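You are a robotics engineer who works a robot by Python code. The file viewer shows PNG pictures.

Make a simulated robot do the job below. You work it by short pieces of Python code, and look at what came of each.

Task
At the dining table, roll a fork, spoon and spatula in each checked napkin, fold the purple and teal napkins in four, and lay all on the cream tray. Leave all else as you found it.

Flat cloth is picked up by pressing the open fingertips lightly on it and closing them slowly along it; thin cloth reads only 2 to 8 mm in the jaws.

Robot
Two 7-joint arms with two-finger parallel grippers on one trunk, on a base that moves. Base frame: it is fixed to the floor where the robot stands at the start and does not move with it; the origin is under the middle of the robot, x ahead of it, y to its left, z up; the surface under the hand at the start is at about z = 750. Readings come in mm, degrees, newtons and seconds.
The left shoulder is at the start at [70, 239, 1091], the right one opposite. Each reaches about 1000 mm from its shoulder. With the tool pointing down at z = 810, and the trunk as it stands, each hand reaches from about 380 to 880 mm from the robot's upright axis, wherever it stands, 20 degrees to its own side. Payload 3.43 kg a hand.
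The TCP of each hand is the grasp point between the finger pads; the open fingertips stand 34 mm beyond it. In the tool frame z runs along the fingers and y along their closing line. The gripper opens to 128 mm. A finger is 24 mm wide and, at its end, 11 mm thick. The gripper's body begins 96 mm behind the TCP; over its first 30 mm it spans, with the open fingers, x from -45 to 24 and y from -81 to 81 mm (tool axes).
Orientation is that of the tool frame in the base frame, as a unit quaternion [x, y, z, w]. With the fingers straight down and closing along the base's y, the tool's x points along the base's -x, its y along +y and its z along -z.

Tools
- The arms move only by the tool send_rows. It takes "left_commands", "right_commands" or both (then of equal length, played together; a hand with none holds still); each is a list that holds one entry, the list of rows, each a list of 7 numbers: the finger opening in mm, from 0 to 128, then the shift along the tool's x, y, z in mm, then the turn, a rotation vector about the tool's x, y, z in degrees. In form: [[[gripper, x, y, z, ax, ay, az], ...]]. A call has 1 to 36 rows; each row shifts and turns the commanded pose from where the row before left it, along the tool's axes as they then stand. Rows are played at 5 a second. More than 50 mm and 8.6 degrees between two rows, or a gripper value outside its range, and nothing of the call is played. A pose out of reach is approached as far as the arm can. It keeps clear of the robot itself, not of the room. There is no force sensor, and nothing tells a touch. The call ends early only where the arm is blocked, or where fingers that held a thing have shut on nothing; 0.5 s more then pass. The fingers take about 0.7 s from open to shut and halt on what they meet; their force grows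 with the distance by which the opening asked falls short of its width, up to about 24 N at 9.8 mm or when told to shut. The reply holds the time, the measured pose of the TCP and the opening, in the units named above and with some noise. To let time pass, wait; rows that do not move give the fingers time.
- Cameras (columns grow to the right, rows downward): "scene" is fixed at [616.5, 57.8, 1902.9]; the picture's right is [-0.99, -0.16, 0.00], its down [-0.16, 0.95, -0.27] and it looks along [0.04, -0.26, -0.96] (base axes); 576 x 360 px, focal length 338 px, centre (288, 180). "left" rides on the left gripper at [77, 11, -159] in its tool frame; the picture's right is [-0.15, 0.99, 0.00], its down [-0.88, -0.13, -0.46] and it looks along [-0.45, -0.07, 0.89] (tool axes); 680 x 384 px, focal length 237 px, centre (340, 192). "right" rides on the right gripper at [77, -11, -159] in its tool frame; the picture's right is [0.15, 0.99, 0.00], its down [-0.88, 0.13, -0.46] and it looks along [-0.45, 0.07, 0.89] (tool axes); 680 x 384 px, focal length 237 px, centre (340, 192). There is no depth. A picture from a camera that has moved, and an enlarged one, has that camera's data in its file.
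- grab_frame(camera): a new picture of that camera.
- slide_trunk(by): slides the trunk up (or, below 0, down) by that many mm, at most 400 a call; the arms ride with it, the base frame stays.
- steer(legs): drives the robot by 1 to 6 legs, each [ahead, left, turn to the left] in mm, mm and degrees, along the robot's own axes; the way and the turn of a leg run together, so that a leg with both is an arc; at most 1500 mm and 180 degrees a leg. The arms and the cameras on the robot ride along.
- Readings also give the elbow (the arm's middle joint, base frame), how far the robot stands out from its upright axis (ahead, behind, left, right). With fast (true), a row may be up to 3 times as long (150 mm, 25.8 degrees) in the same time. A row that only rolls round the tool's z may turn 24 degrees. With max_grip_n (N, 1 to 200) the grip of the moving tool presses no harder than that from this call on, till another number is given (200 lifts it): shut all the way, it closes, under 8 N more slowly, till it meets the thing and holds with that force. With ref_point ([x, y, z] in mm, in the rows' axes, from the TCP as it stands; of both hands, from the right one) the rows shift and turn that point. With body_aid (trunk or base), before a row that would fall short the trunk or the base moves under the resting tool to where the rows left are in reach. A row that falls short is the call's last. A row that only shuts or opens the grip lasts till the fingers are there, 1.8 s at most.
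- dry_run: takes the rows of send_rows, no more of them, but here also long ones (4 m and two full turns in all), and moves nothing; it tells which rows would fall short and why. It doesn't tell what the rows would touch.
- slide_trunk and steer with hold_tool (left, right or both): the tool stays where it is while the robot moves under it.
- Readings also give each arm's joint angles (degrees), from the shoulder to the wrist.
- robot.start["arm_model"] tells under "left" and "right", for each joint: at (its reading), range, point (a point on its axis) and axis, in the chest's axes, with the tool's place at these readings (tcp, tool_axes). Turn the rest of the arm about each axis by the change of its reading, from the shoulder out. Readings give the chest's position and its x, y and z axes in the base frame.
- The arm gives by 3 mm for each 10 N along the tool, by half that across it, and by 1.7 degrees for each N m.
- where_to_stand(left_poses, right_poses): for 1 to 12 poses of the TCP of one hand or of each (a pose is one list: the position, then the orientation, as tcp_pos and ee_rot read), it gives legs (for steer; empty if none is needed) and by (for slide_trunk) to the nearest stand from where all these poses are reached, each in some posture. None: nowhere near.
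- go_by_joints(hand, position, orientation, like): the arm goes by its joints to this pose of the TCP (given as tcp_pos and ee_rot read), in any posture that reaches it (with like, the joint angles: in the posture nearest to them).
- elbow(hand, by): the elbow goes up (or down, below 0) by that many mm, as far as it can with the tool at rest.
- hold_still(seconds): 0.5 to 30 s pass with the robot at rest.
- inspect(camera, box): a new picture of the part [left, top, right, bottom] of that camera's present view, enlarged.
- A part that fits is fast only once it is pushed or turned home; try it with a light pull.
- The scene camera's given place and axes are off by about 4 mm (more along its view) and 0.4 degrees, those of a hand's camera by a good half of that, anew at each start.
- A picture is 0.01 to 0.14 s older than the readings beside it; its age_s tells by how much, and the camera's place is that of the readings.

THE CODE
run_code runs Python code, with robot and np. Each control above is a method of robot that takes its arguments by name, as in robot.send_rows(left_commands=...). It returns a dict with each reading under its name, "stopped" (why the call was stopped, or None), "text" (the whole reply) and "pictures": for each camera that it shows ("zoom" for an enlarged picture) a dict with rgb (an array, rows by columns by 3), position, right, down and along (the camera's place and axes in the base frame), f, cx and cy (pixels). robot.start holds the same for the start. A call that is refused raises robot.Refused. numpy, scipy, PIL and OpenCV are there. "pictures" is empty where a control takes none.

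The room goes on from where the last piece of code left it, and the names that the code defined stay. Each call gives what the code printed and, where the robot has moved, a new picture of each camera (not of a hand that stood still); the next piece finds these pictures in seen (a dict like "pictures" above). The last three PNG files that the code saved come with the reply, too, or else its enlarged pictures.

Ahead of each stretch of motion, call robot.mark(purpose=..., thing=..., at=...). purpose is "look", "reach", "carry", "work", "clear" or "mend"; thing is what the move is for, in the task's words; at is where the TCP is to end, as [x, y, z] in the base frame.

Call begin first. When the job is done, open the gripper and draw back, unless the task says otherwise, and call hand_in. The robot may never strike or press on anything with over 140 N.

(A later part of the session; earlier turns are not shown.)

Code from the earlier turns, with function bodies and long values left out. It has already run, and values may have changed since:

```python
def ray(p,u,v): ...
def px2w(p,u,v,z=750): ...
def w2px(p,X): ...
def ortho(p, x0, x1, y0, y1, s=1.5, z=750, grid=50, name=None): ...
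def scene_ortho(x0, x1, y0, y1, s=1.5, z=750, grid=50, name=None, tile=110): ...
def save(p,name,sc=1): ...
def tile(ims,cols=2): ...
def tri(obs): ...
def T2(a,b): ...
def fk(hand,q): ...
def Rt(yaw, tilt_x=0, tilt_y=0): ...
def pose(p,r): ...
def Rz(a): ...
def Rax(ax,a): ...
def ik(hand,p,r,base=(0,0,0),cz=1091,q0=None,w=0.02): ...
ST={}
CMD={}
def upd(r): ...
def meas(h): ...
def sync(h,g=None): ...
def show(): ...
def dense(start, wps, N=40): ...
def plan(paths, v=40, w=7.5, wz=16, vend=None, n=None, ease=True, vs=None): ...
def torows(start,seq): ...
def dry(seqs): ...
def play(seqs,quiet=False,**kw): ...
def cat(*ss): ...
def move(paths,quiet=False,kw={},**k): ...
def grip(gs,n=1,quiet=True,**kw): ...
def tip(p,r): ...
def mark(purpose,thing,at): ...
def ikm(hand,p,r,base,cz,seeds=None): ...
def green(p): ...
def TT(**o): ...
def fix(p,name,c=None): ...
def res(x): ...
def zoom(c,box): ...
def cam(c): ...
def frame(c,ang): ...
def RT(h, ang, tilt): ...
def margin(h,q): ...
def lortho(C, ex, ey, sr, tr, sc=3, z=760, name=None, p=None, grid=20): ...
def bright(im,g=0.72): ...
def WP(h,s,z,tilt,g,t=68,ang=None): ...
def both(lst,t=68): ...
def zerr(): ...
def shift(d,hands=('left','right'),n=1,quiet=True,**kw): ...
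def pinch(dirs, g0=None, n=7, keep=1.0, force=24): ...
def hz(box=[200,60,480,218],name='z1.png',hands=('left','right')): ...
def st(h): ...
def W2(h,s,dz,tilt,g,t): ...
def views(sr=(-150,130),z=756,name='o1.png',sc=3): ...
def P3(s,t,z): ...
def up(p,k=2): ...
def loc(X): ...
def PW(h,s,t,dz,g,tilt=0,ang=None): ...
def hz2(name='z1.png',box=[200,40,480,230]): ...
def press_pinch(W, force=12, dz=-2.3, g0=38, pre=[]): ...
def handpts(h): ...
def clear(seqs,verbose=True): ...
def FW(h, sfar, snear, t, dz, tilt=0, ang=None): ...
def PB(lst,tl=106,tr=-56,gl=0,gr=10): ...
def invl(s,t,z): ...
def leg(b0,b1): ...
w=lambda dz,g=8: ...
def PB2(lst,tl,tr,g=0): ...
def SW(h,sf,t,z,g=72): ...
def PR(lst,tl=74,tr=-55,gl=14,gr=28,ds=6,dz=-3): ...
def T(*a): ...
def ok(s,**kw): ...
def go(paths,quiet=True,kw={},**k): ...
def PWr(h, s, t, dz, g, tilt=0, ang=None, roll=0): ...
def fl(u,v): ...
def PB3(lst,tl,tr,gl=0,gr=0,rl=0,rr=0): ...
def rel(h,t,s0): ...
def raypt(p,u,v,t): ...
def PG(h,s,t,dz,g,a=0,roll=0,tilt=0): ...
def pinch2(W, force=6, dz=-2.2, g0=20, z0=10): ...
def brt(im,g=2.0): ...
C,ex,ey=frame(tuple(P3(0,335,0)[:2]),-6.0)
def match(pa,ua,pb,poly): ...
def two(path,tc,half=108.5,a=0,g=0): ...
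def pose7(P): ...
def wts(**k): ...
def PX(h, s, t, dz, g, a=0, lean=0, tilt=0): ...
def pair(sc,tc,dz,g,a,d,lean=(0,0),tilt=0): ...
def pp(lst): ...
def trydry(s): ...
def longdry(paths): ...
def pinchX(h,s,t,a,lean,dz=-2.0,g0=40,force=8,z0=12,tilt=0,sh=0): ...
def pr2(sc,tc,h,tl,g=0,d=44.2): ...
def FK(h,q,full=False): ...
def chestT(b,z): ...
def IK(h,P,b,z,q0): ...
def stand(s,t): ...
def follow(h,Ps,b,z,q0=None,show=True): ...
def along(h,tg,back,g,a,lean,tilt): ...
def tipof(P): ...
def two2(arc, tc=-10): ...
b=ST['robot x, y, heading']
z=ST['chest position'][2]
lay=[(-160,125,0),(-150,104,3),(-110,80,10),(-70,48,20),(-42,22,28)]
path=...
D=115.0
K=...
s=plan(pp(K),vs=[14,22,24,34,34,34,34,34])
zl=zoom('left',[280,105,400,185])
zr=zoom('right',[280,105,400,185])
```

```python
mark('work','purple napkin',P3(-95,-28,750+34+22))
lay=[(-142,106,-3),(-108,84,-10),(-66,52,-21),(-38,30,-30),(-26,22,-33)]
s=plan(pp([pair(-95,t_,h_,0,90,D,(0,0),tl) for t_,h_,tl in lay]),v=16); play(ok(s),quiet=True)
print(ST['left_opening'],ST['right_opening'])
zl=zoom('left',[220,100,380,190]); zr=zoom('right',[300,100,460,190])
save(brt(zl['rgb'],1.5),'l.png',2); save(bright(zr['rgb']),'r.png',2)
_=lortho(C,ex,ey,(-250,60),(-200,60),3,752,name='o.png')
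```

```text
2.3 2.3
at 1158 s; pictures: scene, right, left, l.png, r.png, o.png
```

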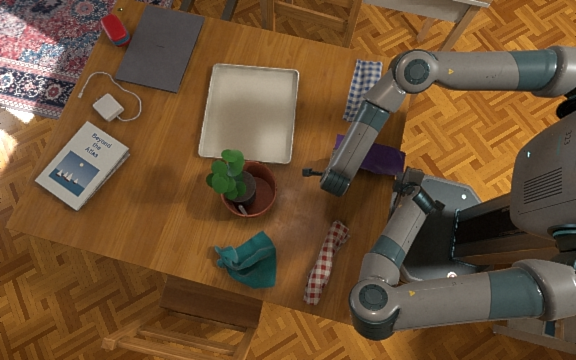

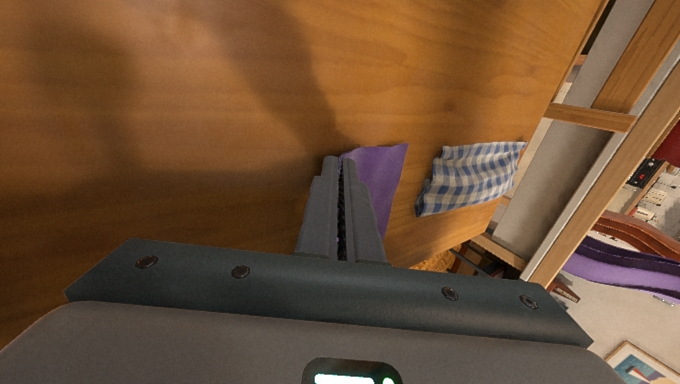

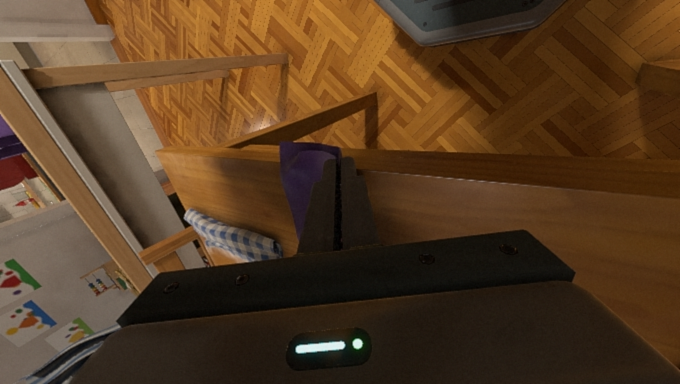

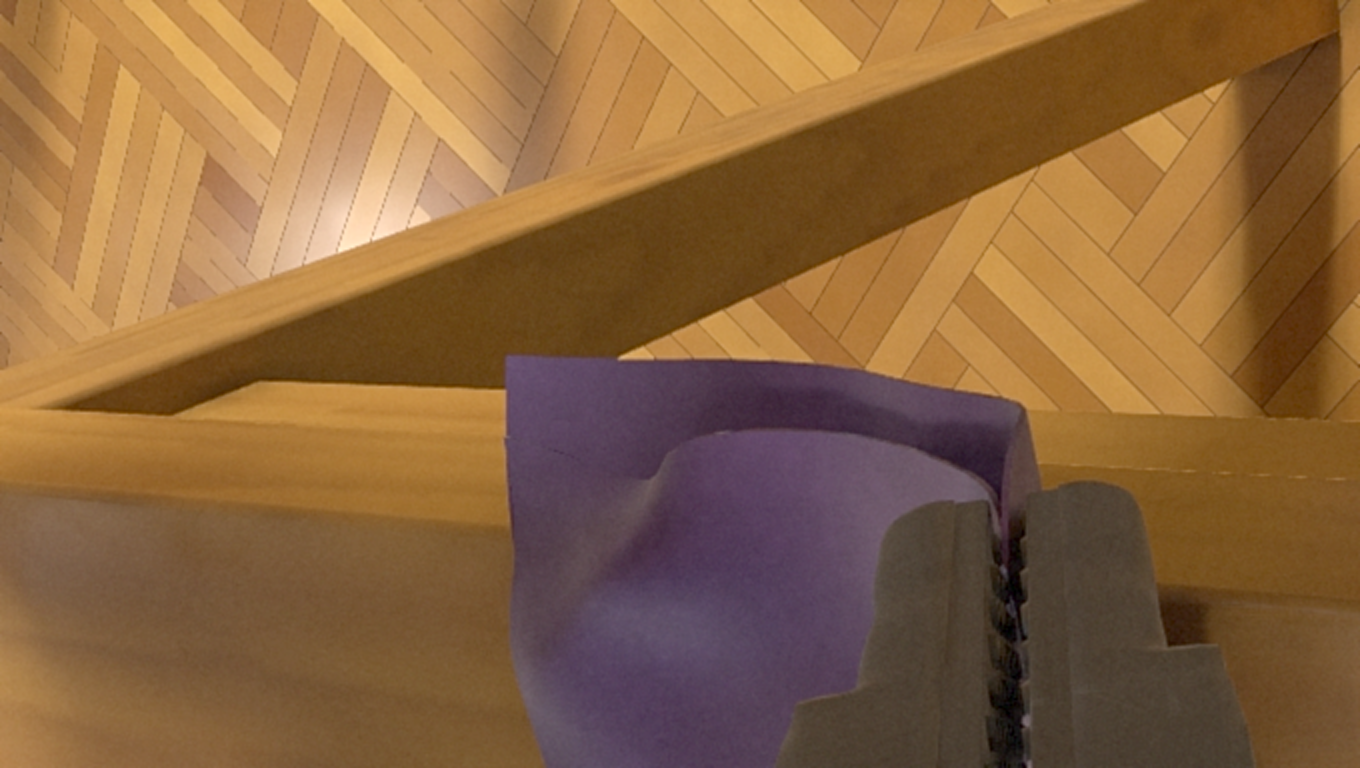

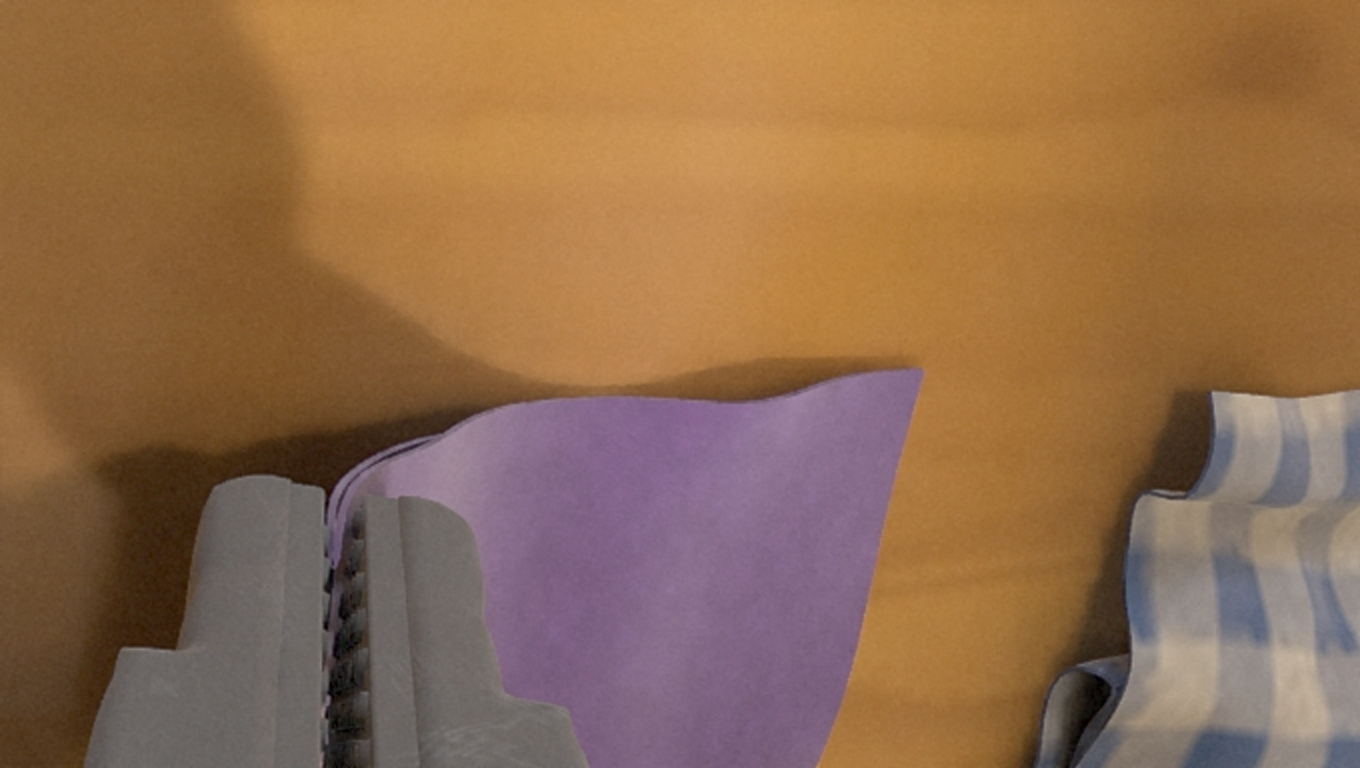

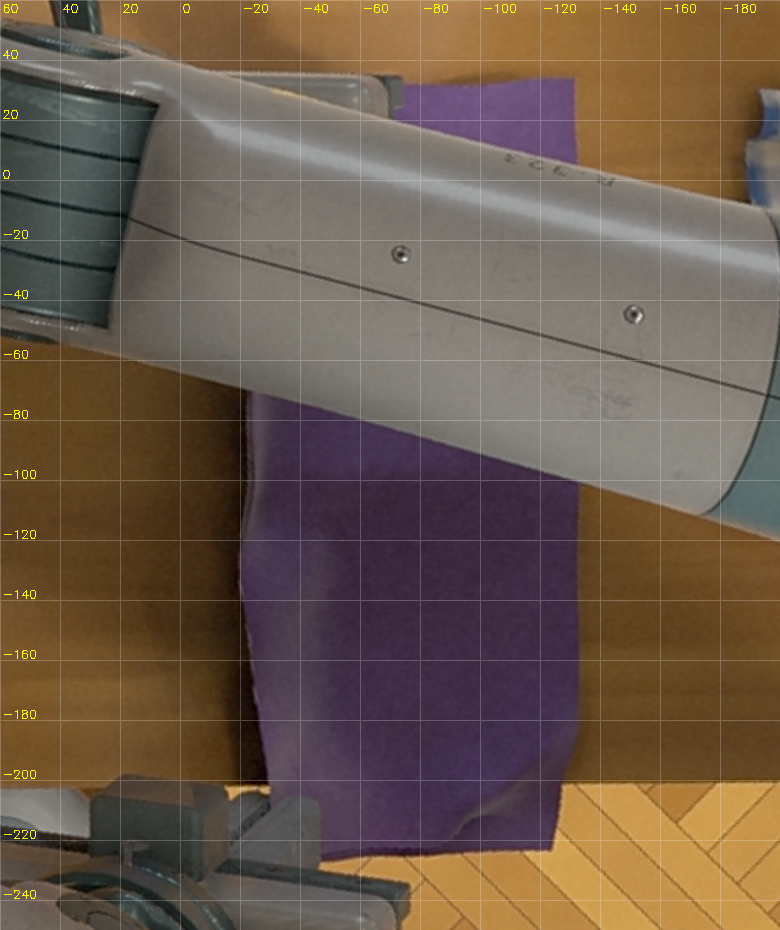

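```python
mark('clear','purple napkin',P3(-150,0,750+34+110))
s=plan(pp([pair(-95,-22,24,30,90,D,(0,0),-33)]),n=3); play(ok(s),quiet=True)
pl=[PX('left',-208,-12,52,34,88,0,-28),PX('left',-195,20,95,44,50,2,-6),PX('left',-170,20,110,52,10,5,10)]
pr=[PX('right',19,-12,52,34,88,0,-28),PX('right',-20,-70,110,44,50,2,-6),PX('right',-120,-140,115,52,8,5,8)]
s=plan({'left':pl,'right':pr},v=32); play(ok(s),quiet=True)
_=lortho(C,ex,ey,(-250,60),(-200,60),3,752,name='o.png')
hz2('z1.png',[150,60,530,300])
```

```text
at 1163 s; pictures: scene, right, left, o.png, z1.png
```

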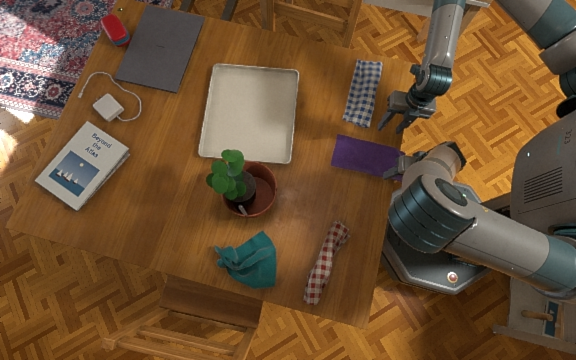

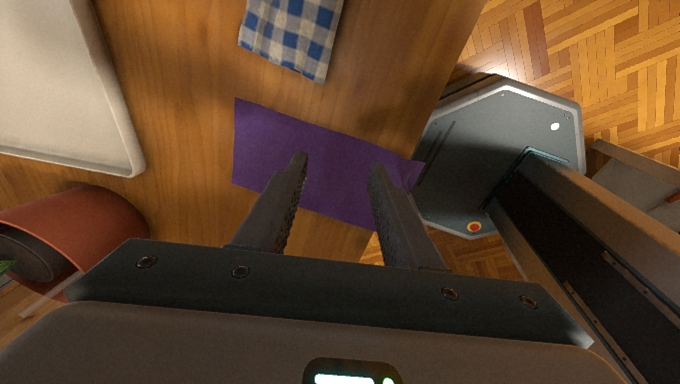

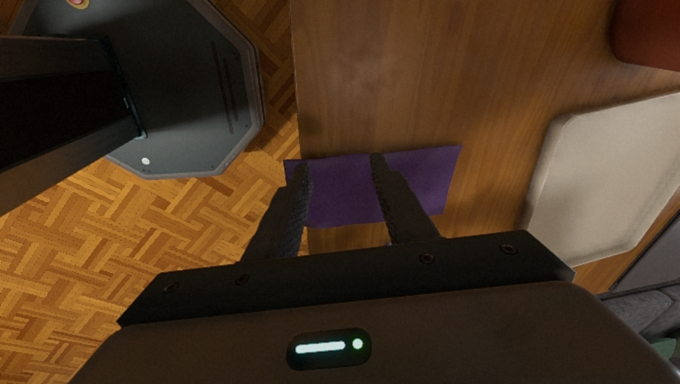

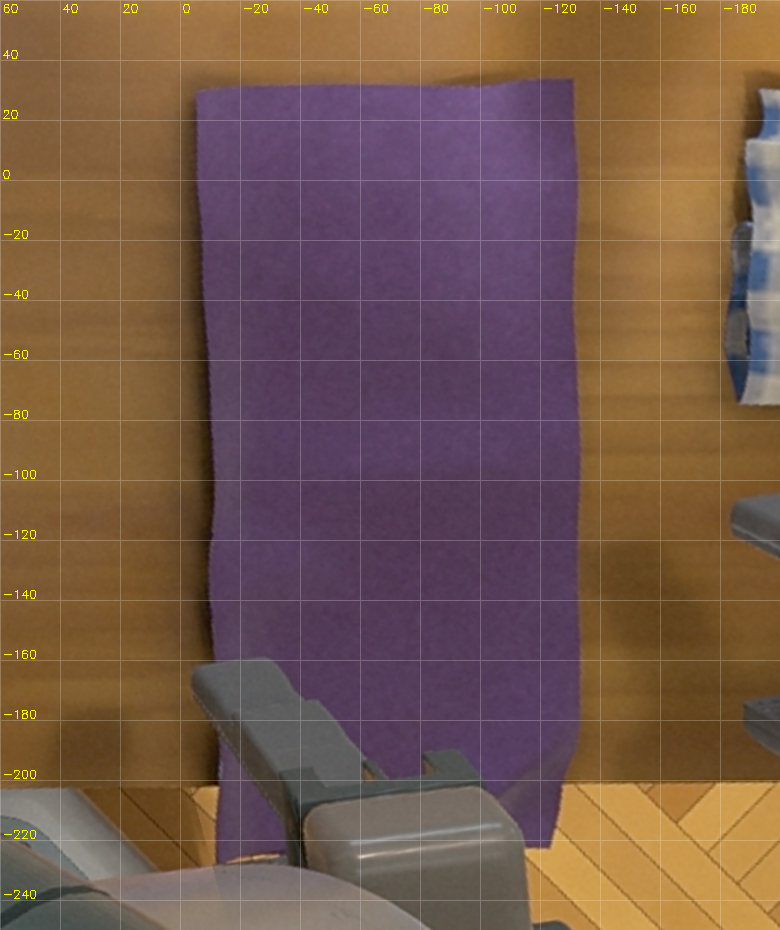

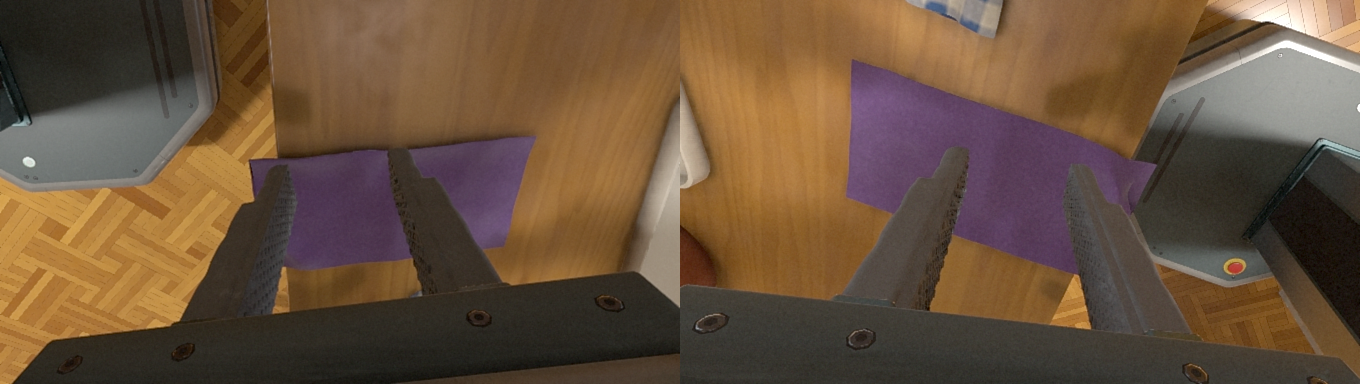

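```python
mark('reach','purple napkin',P3(-230,-24,750+20))
keep=dict(CMD)
r=robot.slide_trunk(by=135,hold_tool='both'); upd(r); print(r['stopped'],ST['chest position'])
for h in ('left','right'): print(h,loc(ST[h+'_tcp_pos']),loc(keep[h][0]),ST[h+'_joint angles'])
sync('left',52); sync('right',52)
zl=zoom('left',[265,140,335,210]); zr=zoom('right',[380,140,450,210]); zS=zoom('scene',[385,140,420,190])
save(brt(zl['rgb'],1.5),'l.png',2); save(brt(zr['rgb'],1.2),'r.png',2); save(brt(zS['rgb'],1.2),'z.png',2)
def ep(s_,h_,g,tl,tc=-70,d=46,ln=7): return pair(s_,tc,h_,g,0,d,(ln,ln),tl)
K=[ep(-215,85,56,25,d=60),ep(-250,25,60,45),ep(-240,-12,60,55),ep(-215,-12,60,56),ep(-203,1,0,56),ep(-185,45,0,45),ep(-140,95,0,20),ep(-75,115,0,0),ep(-20,85,0,-15),ep(5,40,0,-26),ep(12,18,0,-30)]
print(longdry(pp(K)))
```

```text
None [-76.4, -269.8, 1324.1]
left [-175.9   21.4  143.6] [-176.3   21.9  144.9] [98.6, 1.6, -138.4, 127.7, 50.4, -53.4, 60.4]
right [-124.2 -143.3  146. ] [-124.3 -143.6  146.7] [86.1, 36.2, -121.6, 126.8, 56.3, -60.9, 2.6]
every row is in reach
at 1165 s; pictures: scene, l.png, r.png, z.png
```

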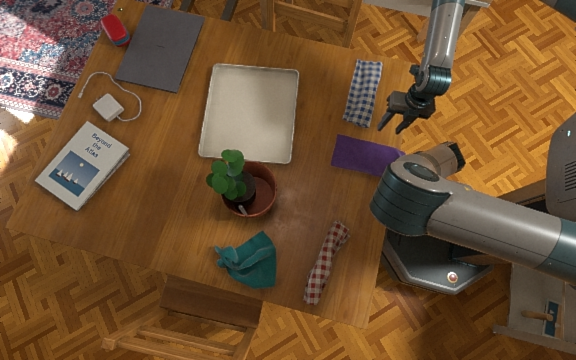

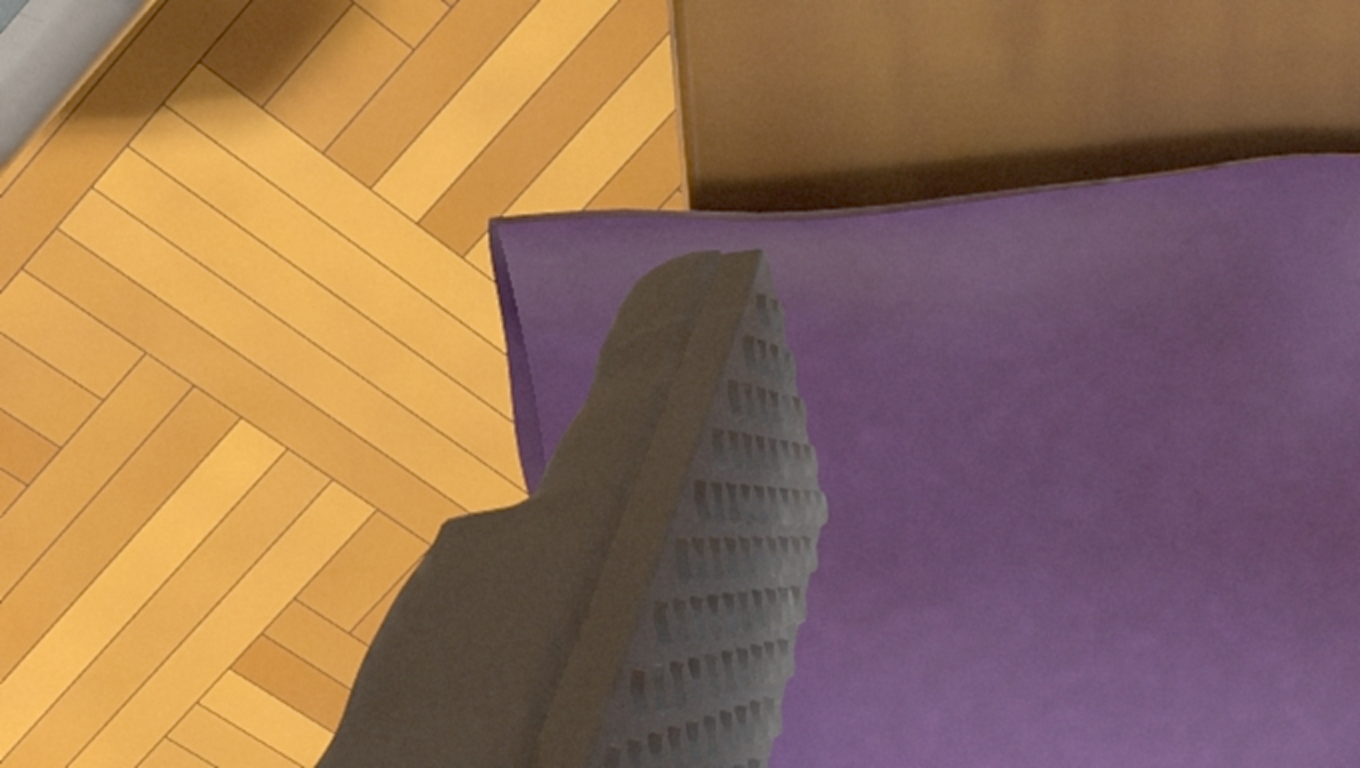

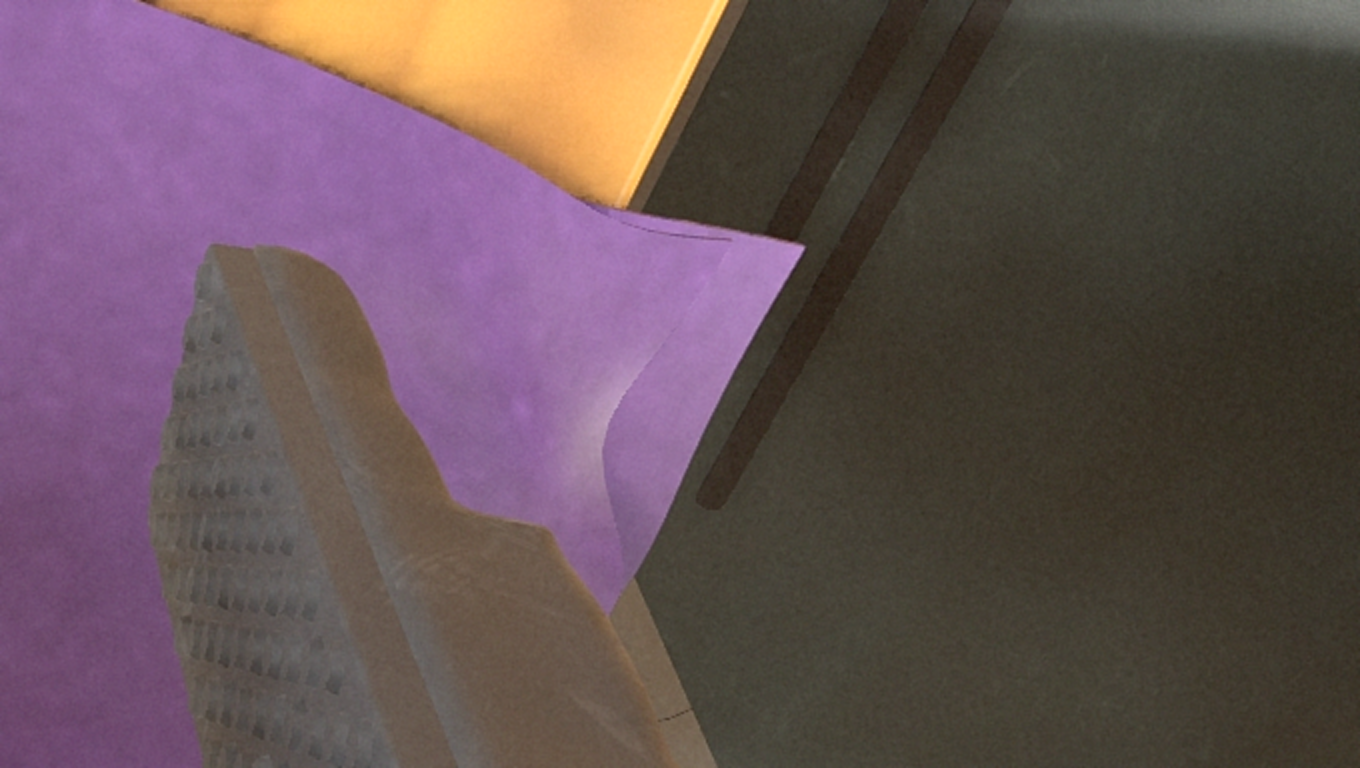

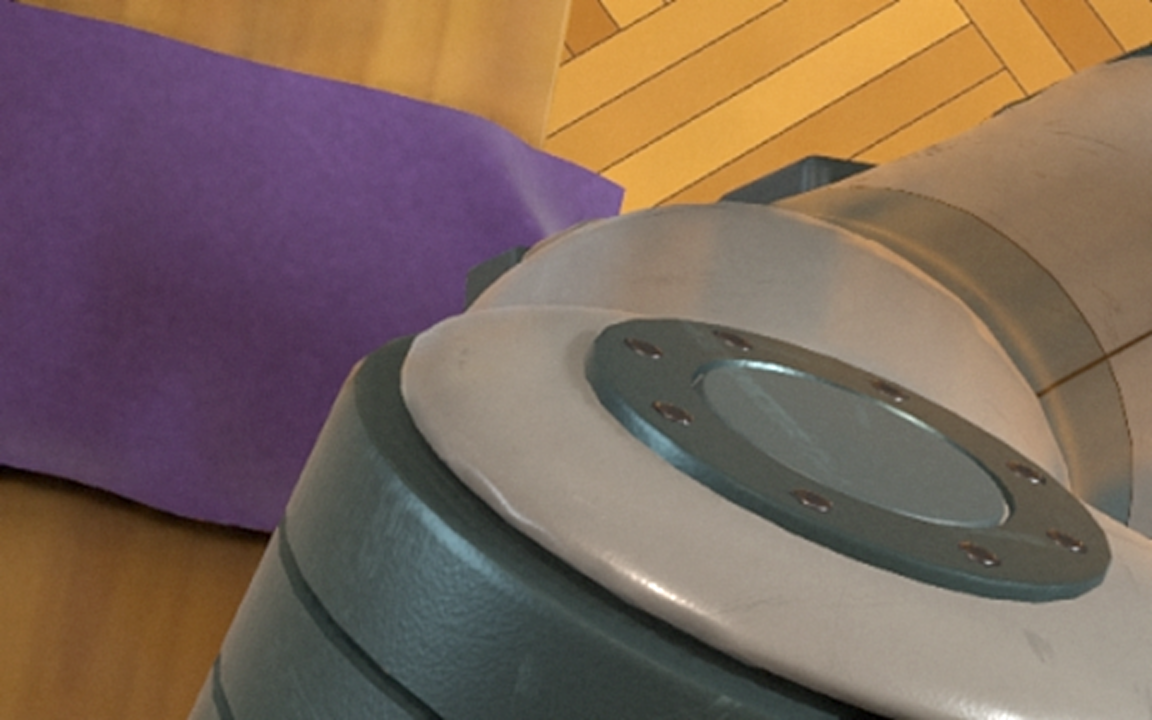

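```python
print(loc(px2w(zl,688/2,200/2,750)),loc(px2w(zl,670/2,10/2,750)))
print(loc(px2w(zr,632/2,200/2,749)),loc(px2w(zr,735/2,5/2,749)))
T((zr,805/2,246/2),(zS,624/2,189/2))
K=[ep(-215,85,56,25,d=62),ep(-250,28,60,45,d=48),ep(-250,-6,60,54)]
s=plan(pp(K),v=28); play(ok(s),quiet=True)
zl2=zoom('left',[260,90,420,220]); zr2=zoom('right',[260,90,420,220])
save(brt(zl2['rgb'],1.5),'l.png',2); save(brt(zr2['rgb'],1.2),'r.png',2)
for h in ('left','right'): print(h,ST[h+'_joint angles'],loc(ST[h+'_elbow']))
```

```text
[-200.3  -12.1    0. ] [-200.9   11.4    0. ]
[-201.7 -132.    -1. ] [-202.2 -157.2   -1. ]
[-226.4 -129.7  -12.6] [0. 0.]
left [45.2, -0.4, -139.6, 112.7, -11.5, -114.9, 44.6] [-224.1  216.2  258. ]
right [28.5, 33.4, -119.4, 121.6, -42.0, -95.3, 21.5] [-348.1 -450.4  242. ]
at 1168 s; pictures: scene, right, left, l.png, r.png
```

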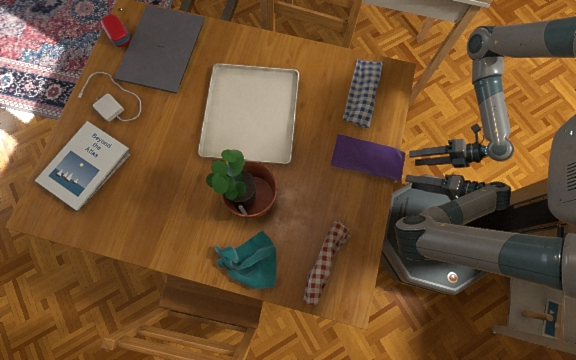

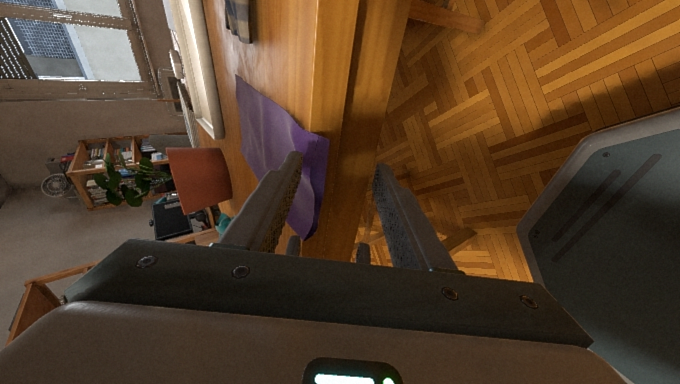

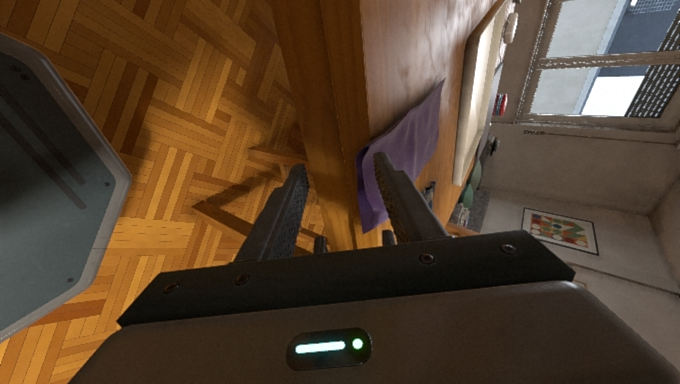

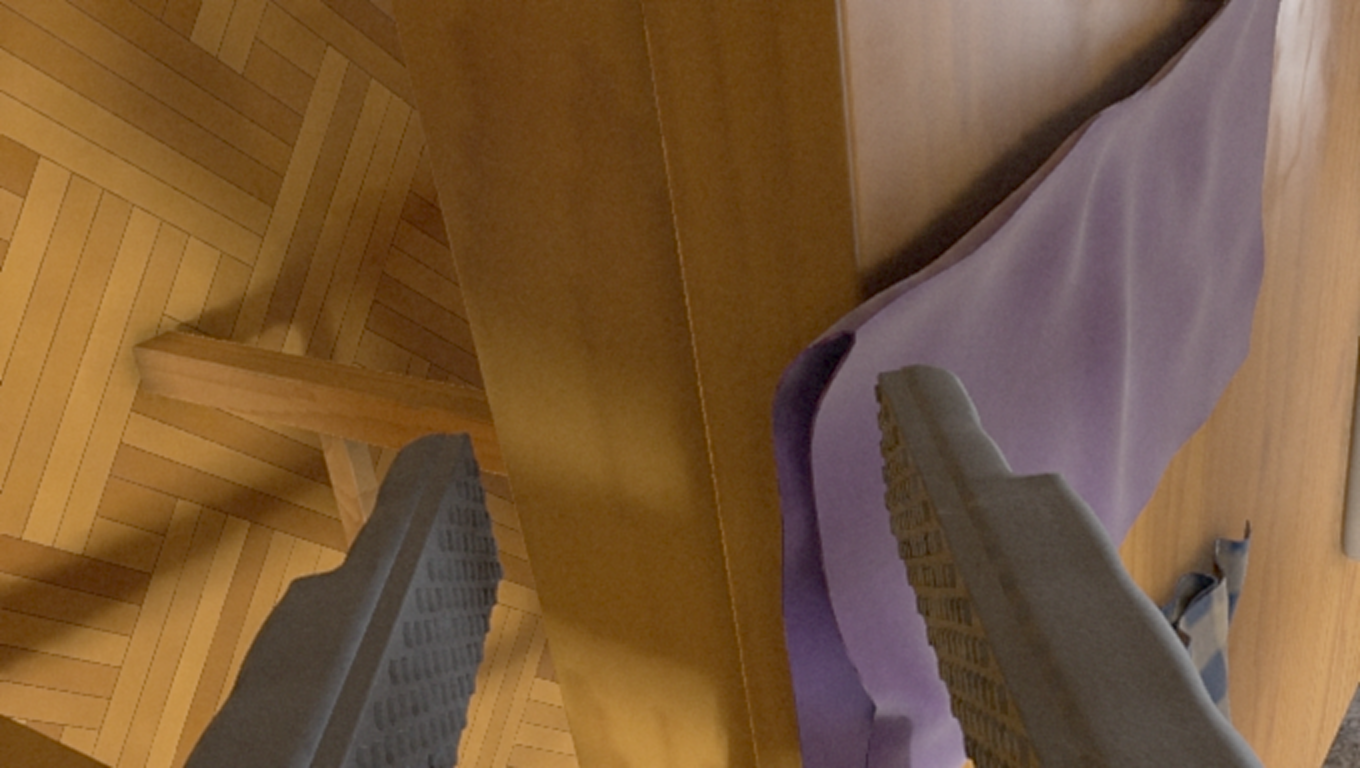

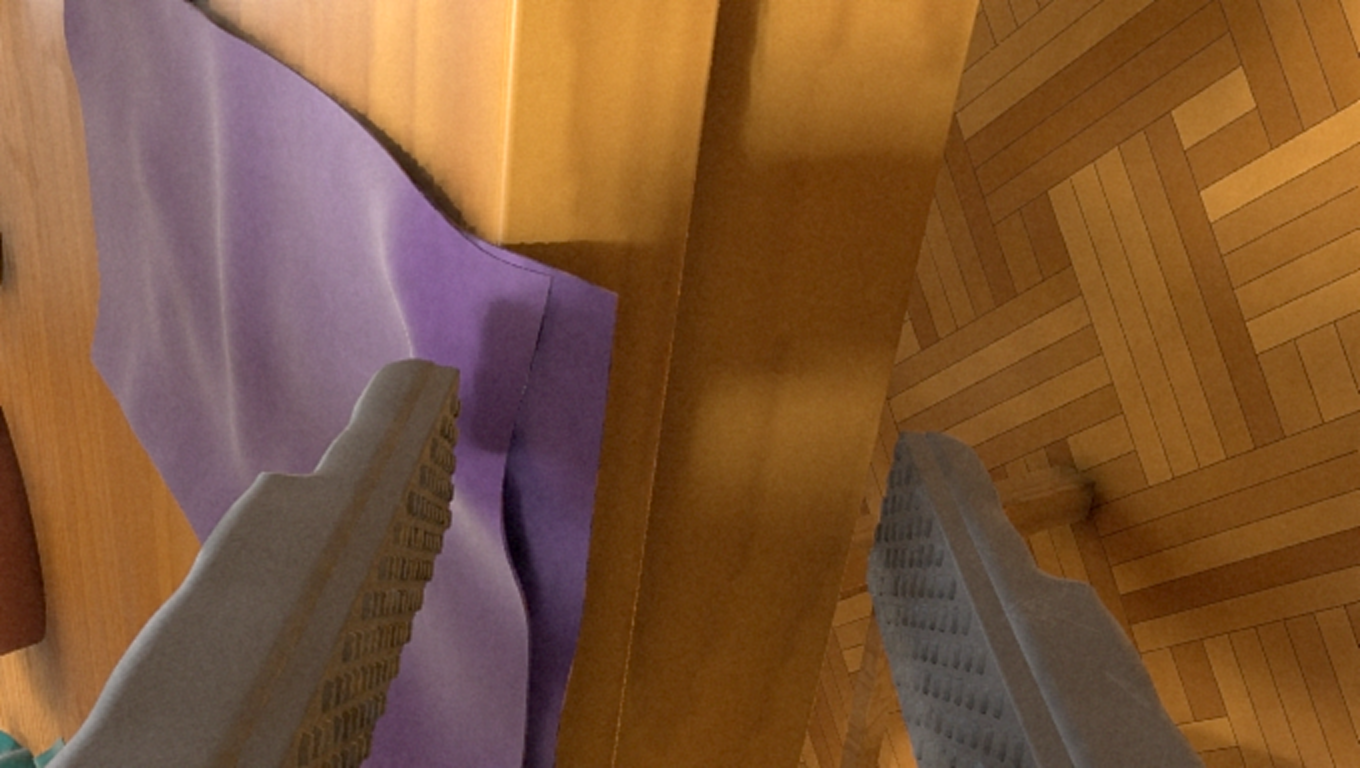

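```python
T((zr2,503/2,245/2),(zr,627/2,207/2)); T((zr2,617/2,294/2),(zr,805/2,246/2)); T((zr2,552/2,275/2),(zr,731/2,240/2))
T((zl2,856/2,331/2),(zl,492/2,219/2))
print(loc(ST['left_tcp_pos']),loc(CMD['left'][0]),loc(ST['right_tcp_pos']),loc(CMD['right'][0]))
def lowp(sl,zl_,g,tl,**k):
    th=np.radians(tl); return ep(sl+g/2*np.cos(th),zl_+g/2*np.sin(th),g,tl,**k)
K=[lowp(-235,-34,62,52),lowp(-206,-33,62,51)]
s1=plan(pp(K),vs=[18,10]); 
print(trydry(s1))
```

```text
[-202.4 -130.5   -5.3] [0.9 0.9]
[-225.9 -131.1  -11.8] [1.1 1.1]
[-215.8 -130.6   -6.4] [1.1 1.1]
[-222.9   -9.7   11.5] [1.1 1.1]
[-278.   -19.8   15.8] [-277.3  -19.9   15.3] [-277.3 -119.3   12.5] [-277.3 -120.1   12. ]
every row is in reach
at 1168 s; pictures: scene
```

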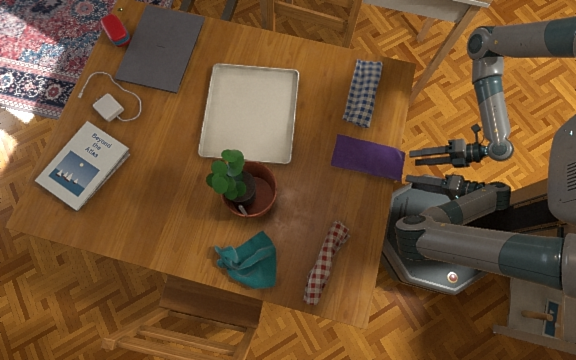

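```python
mark('reach','purple napkin',P3(-232,-24,750+23))
s1=plan(pp([lowp(-240,-34,68,52),lowp(-206.5,-34,68,51)]),vs=[16,10])
K=[lowp(-206.5,z_,g_,51) for z_,g_ in ((-28,64),(-22,58),(-16,50),(-11,42),(-7,34),(-4,26),(-1,18),(1,11),(2,5),(2,0),(2,0))]
s2=pp(K)
play(ok(cat(s1,s2)),quiet=True,max_grip_n=7)
print(ST['left_opening'],ST['right_opening'],zerr())
zl2=zoom('left',[280,100,420,200]); zr2=zoom('right',[260,100,400,200])
save(brt(zl2['rgb'],1.5),'l.png',2); save(brt(zr2['rgb'],1.2),'r.png',2)
_=lortho(C,ex,ey,(-250,60),(-200,60),3,752,name='o.png')
```

```text
24.1 26.7 {'left': (np.float64(741.6), np.float64(0.9)), 'right': (np.float64(738.1), np.float64(0.7))}
at 1173 s; pictures: scene, right, left, l.png, r.png, o.png
```

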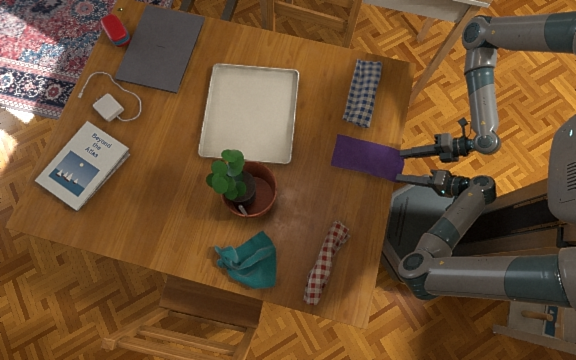

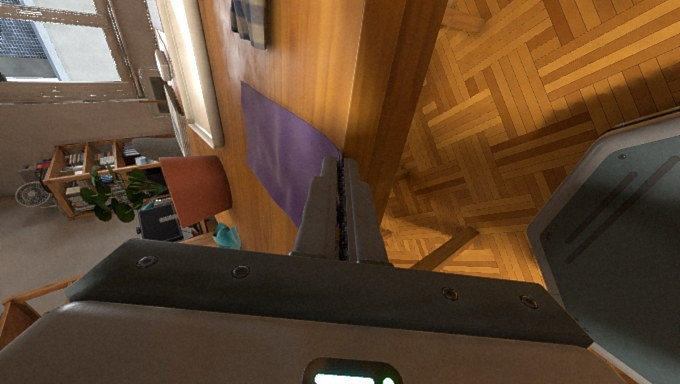

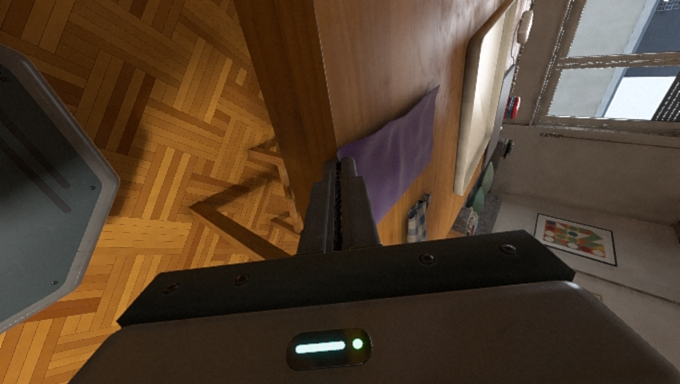

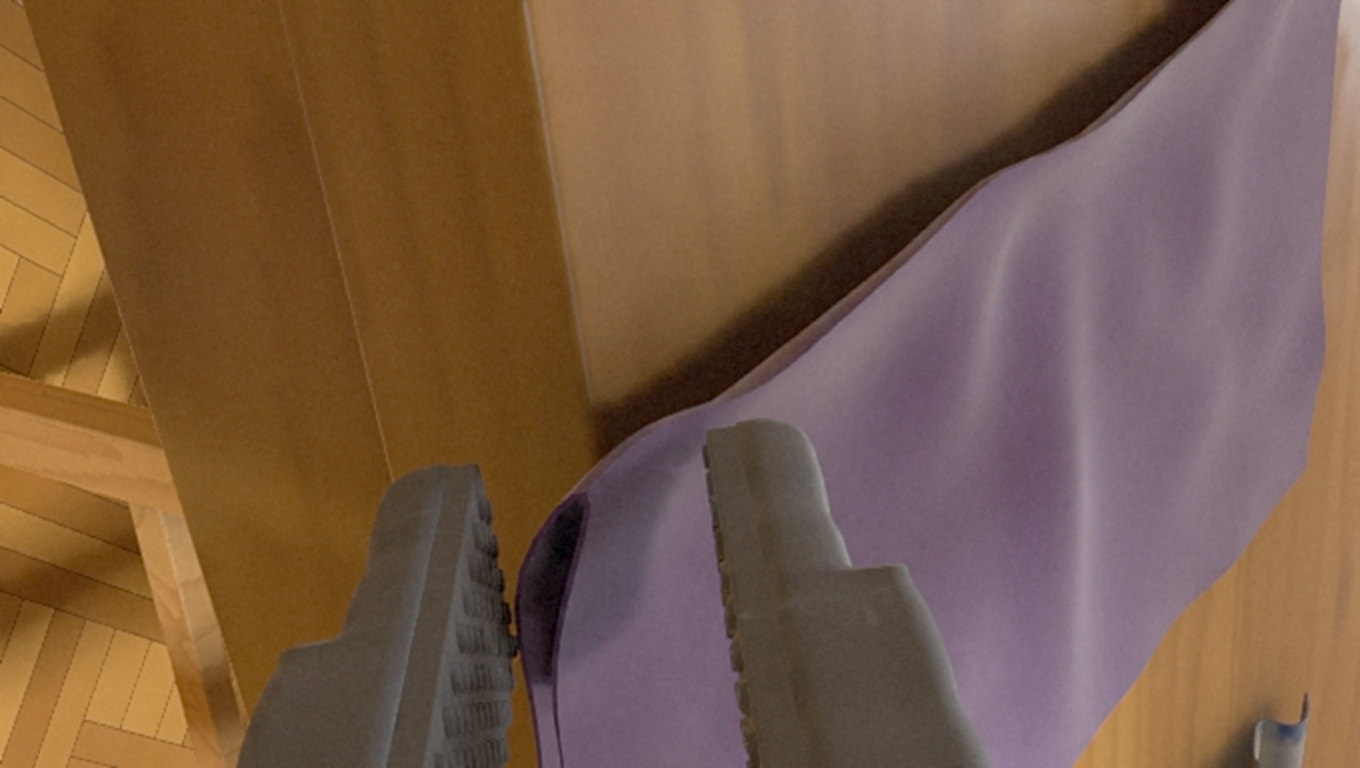

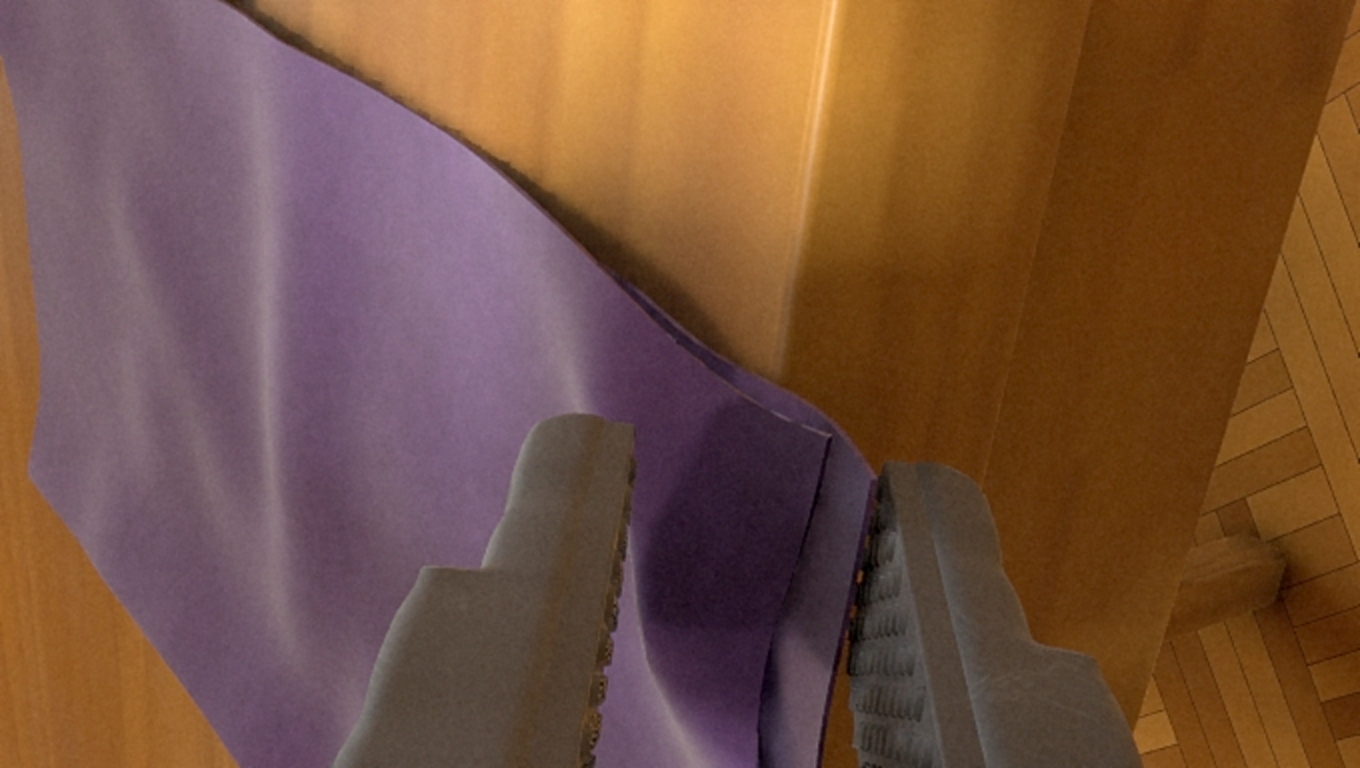

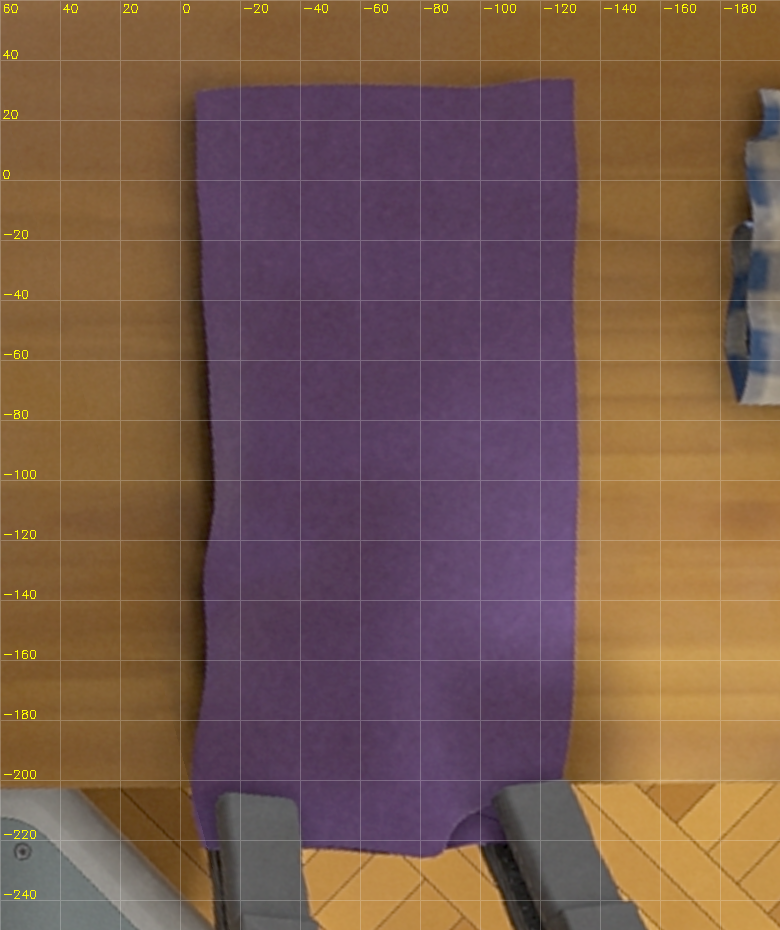

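```python
r=robot.hold_still(seconds=0.5); upd(r); print(ST['left_opening'],ST['right_opening'])
zl2=zoom('left',[300,125,390,185]); zr2=zoom('right',[295,125,385,185])
save(brt(zl2['rgb'],1.6),'l.png',2); save(brt(zr2['rgb'],1.3),'r.png',2)
```

```text
2.6 3.6
at 1174 s; pictures: scene, l.png, r.png
```

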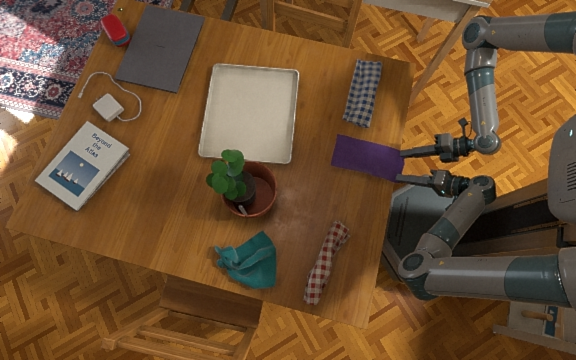

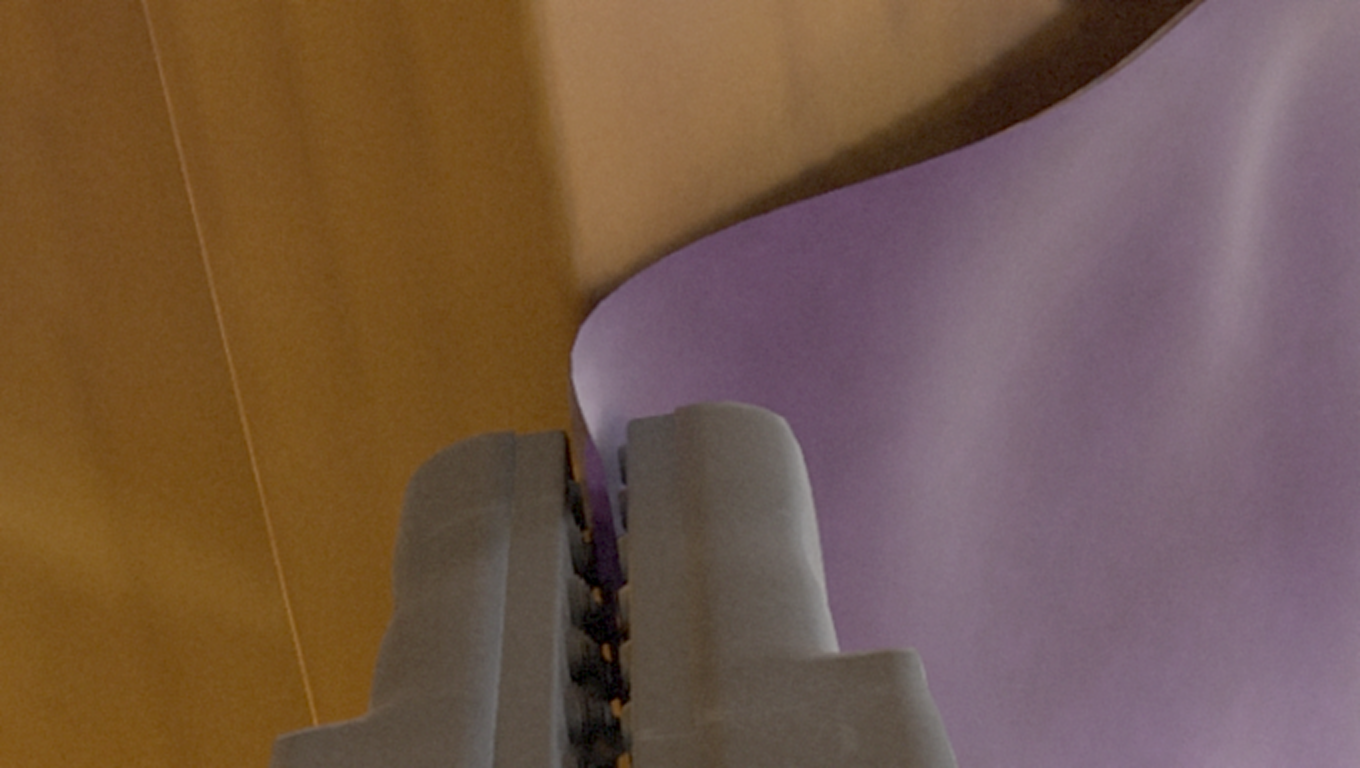

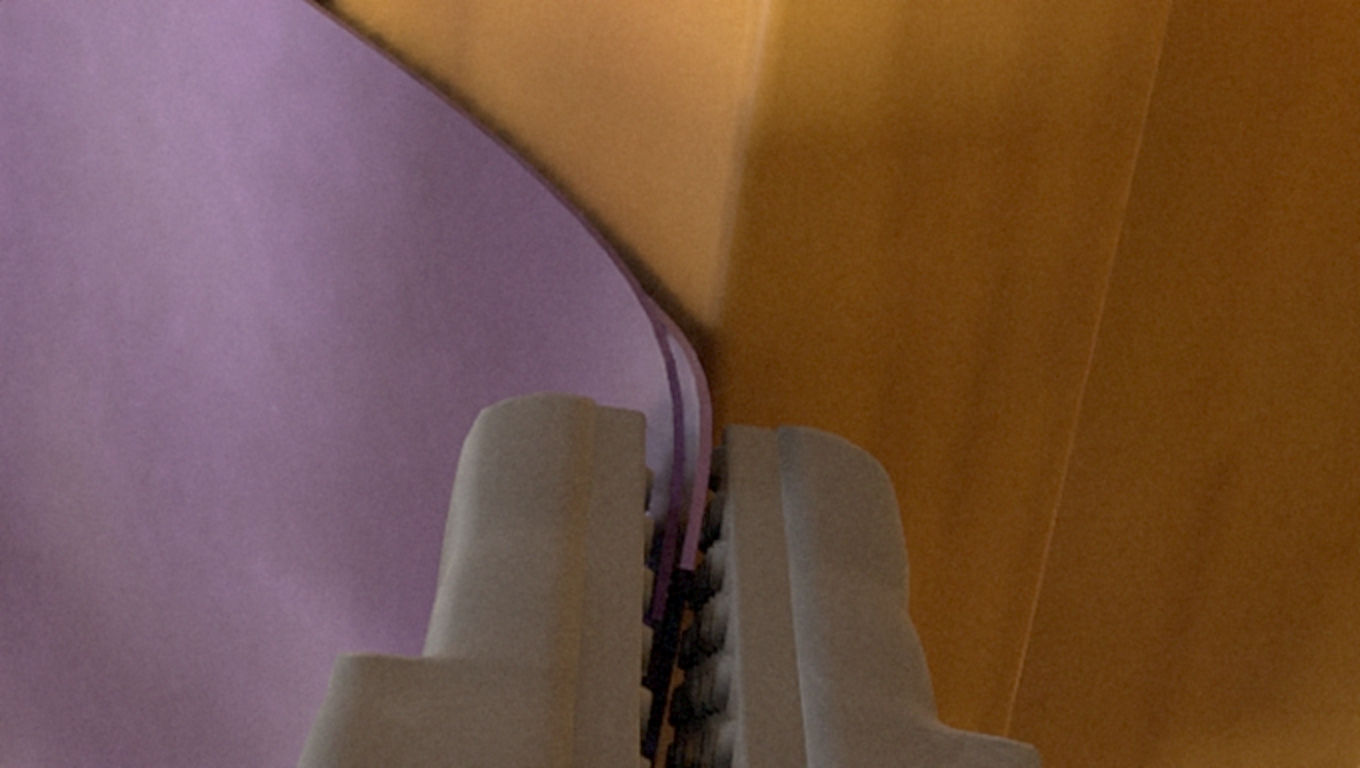

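```python
mark('work','purple napkin',P3(2,-24,750+60))
path=[(-196,14,48),(-178,36,42),(-148,66,29),(-105,97,8),(-62,82,-10),(-24,54,-23),(-4,36,-29)]
s=plan(pp([ep(s_,h_,0,tl,tc=-70.3,d=46.4) for s_,h_,tl in path]),v=18); clear(s); play(ok(s),quiet=True)
print(ST['left_opening'],ST['right_opening'])
zl2=zoom('left',[240,90,420,210]); zr2=zoom('right',[260,90,440,210])
save(brt(zl2['rgb'],1.5),'l.png',2); save(brt(zr2['rgb'],1.2),'r.png',2)
_=lortho(C,ex,ey,(-150,70),(-180,40),4,753,name='o.png')
```

```text
{'left': {'pot': 98, 'leaves': 106, 'body_z': 29}, 'right': {'pot': 220, 'leaves': 230, 'body_z': 26}}
2.3 2.3
at 1178 s; pictures: scene, right, left, l.png, r.png, o.png
```

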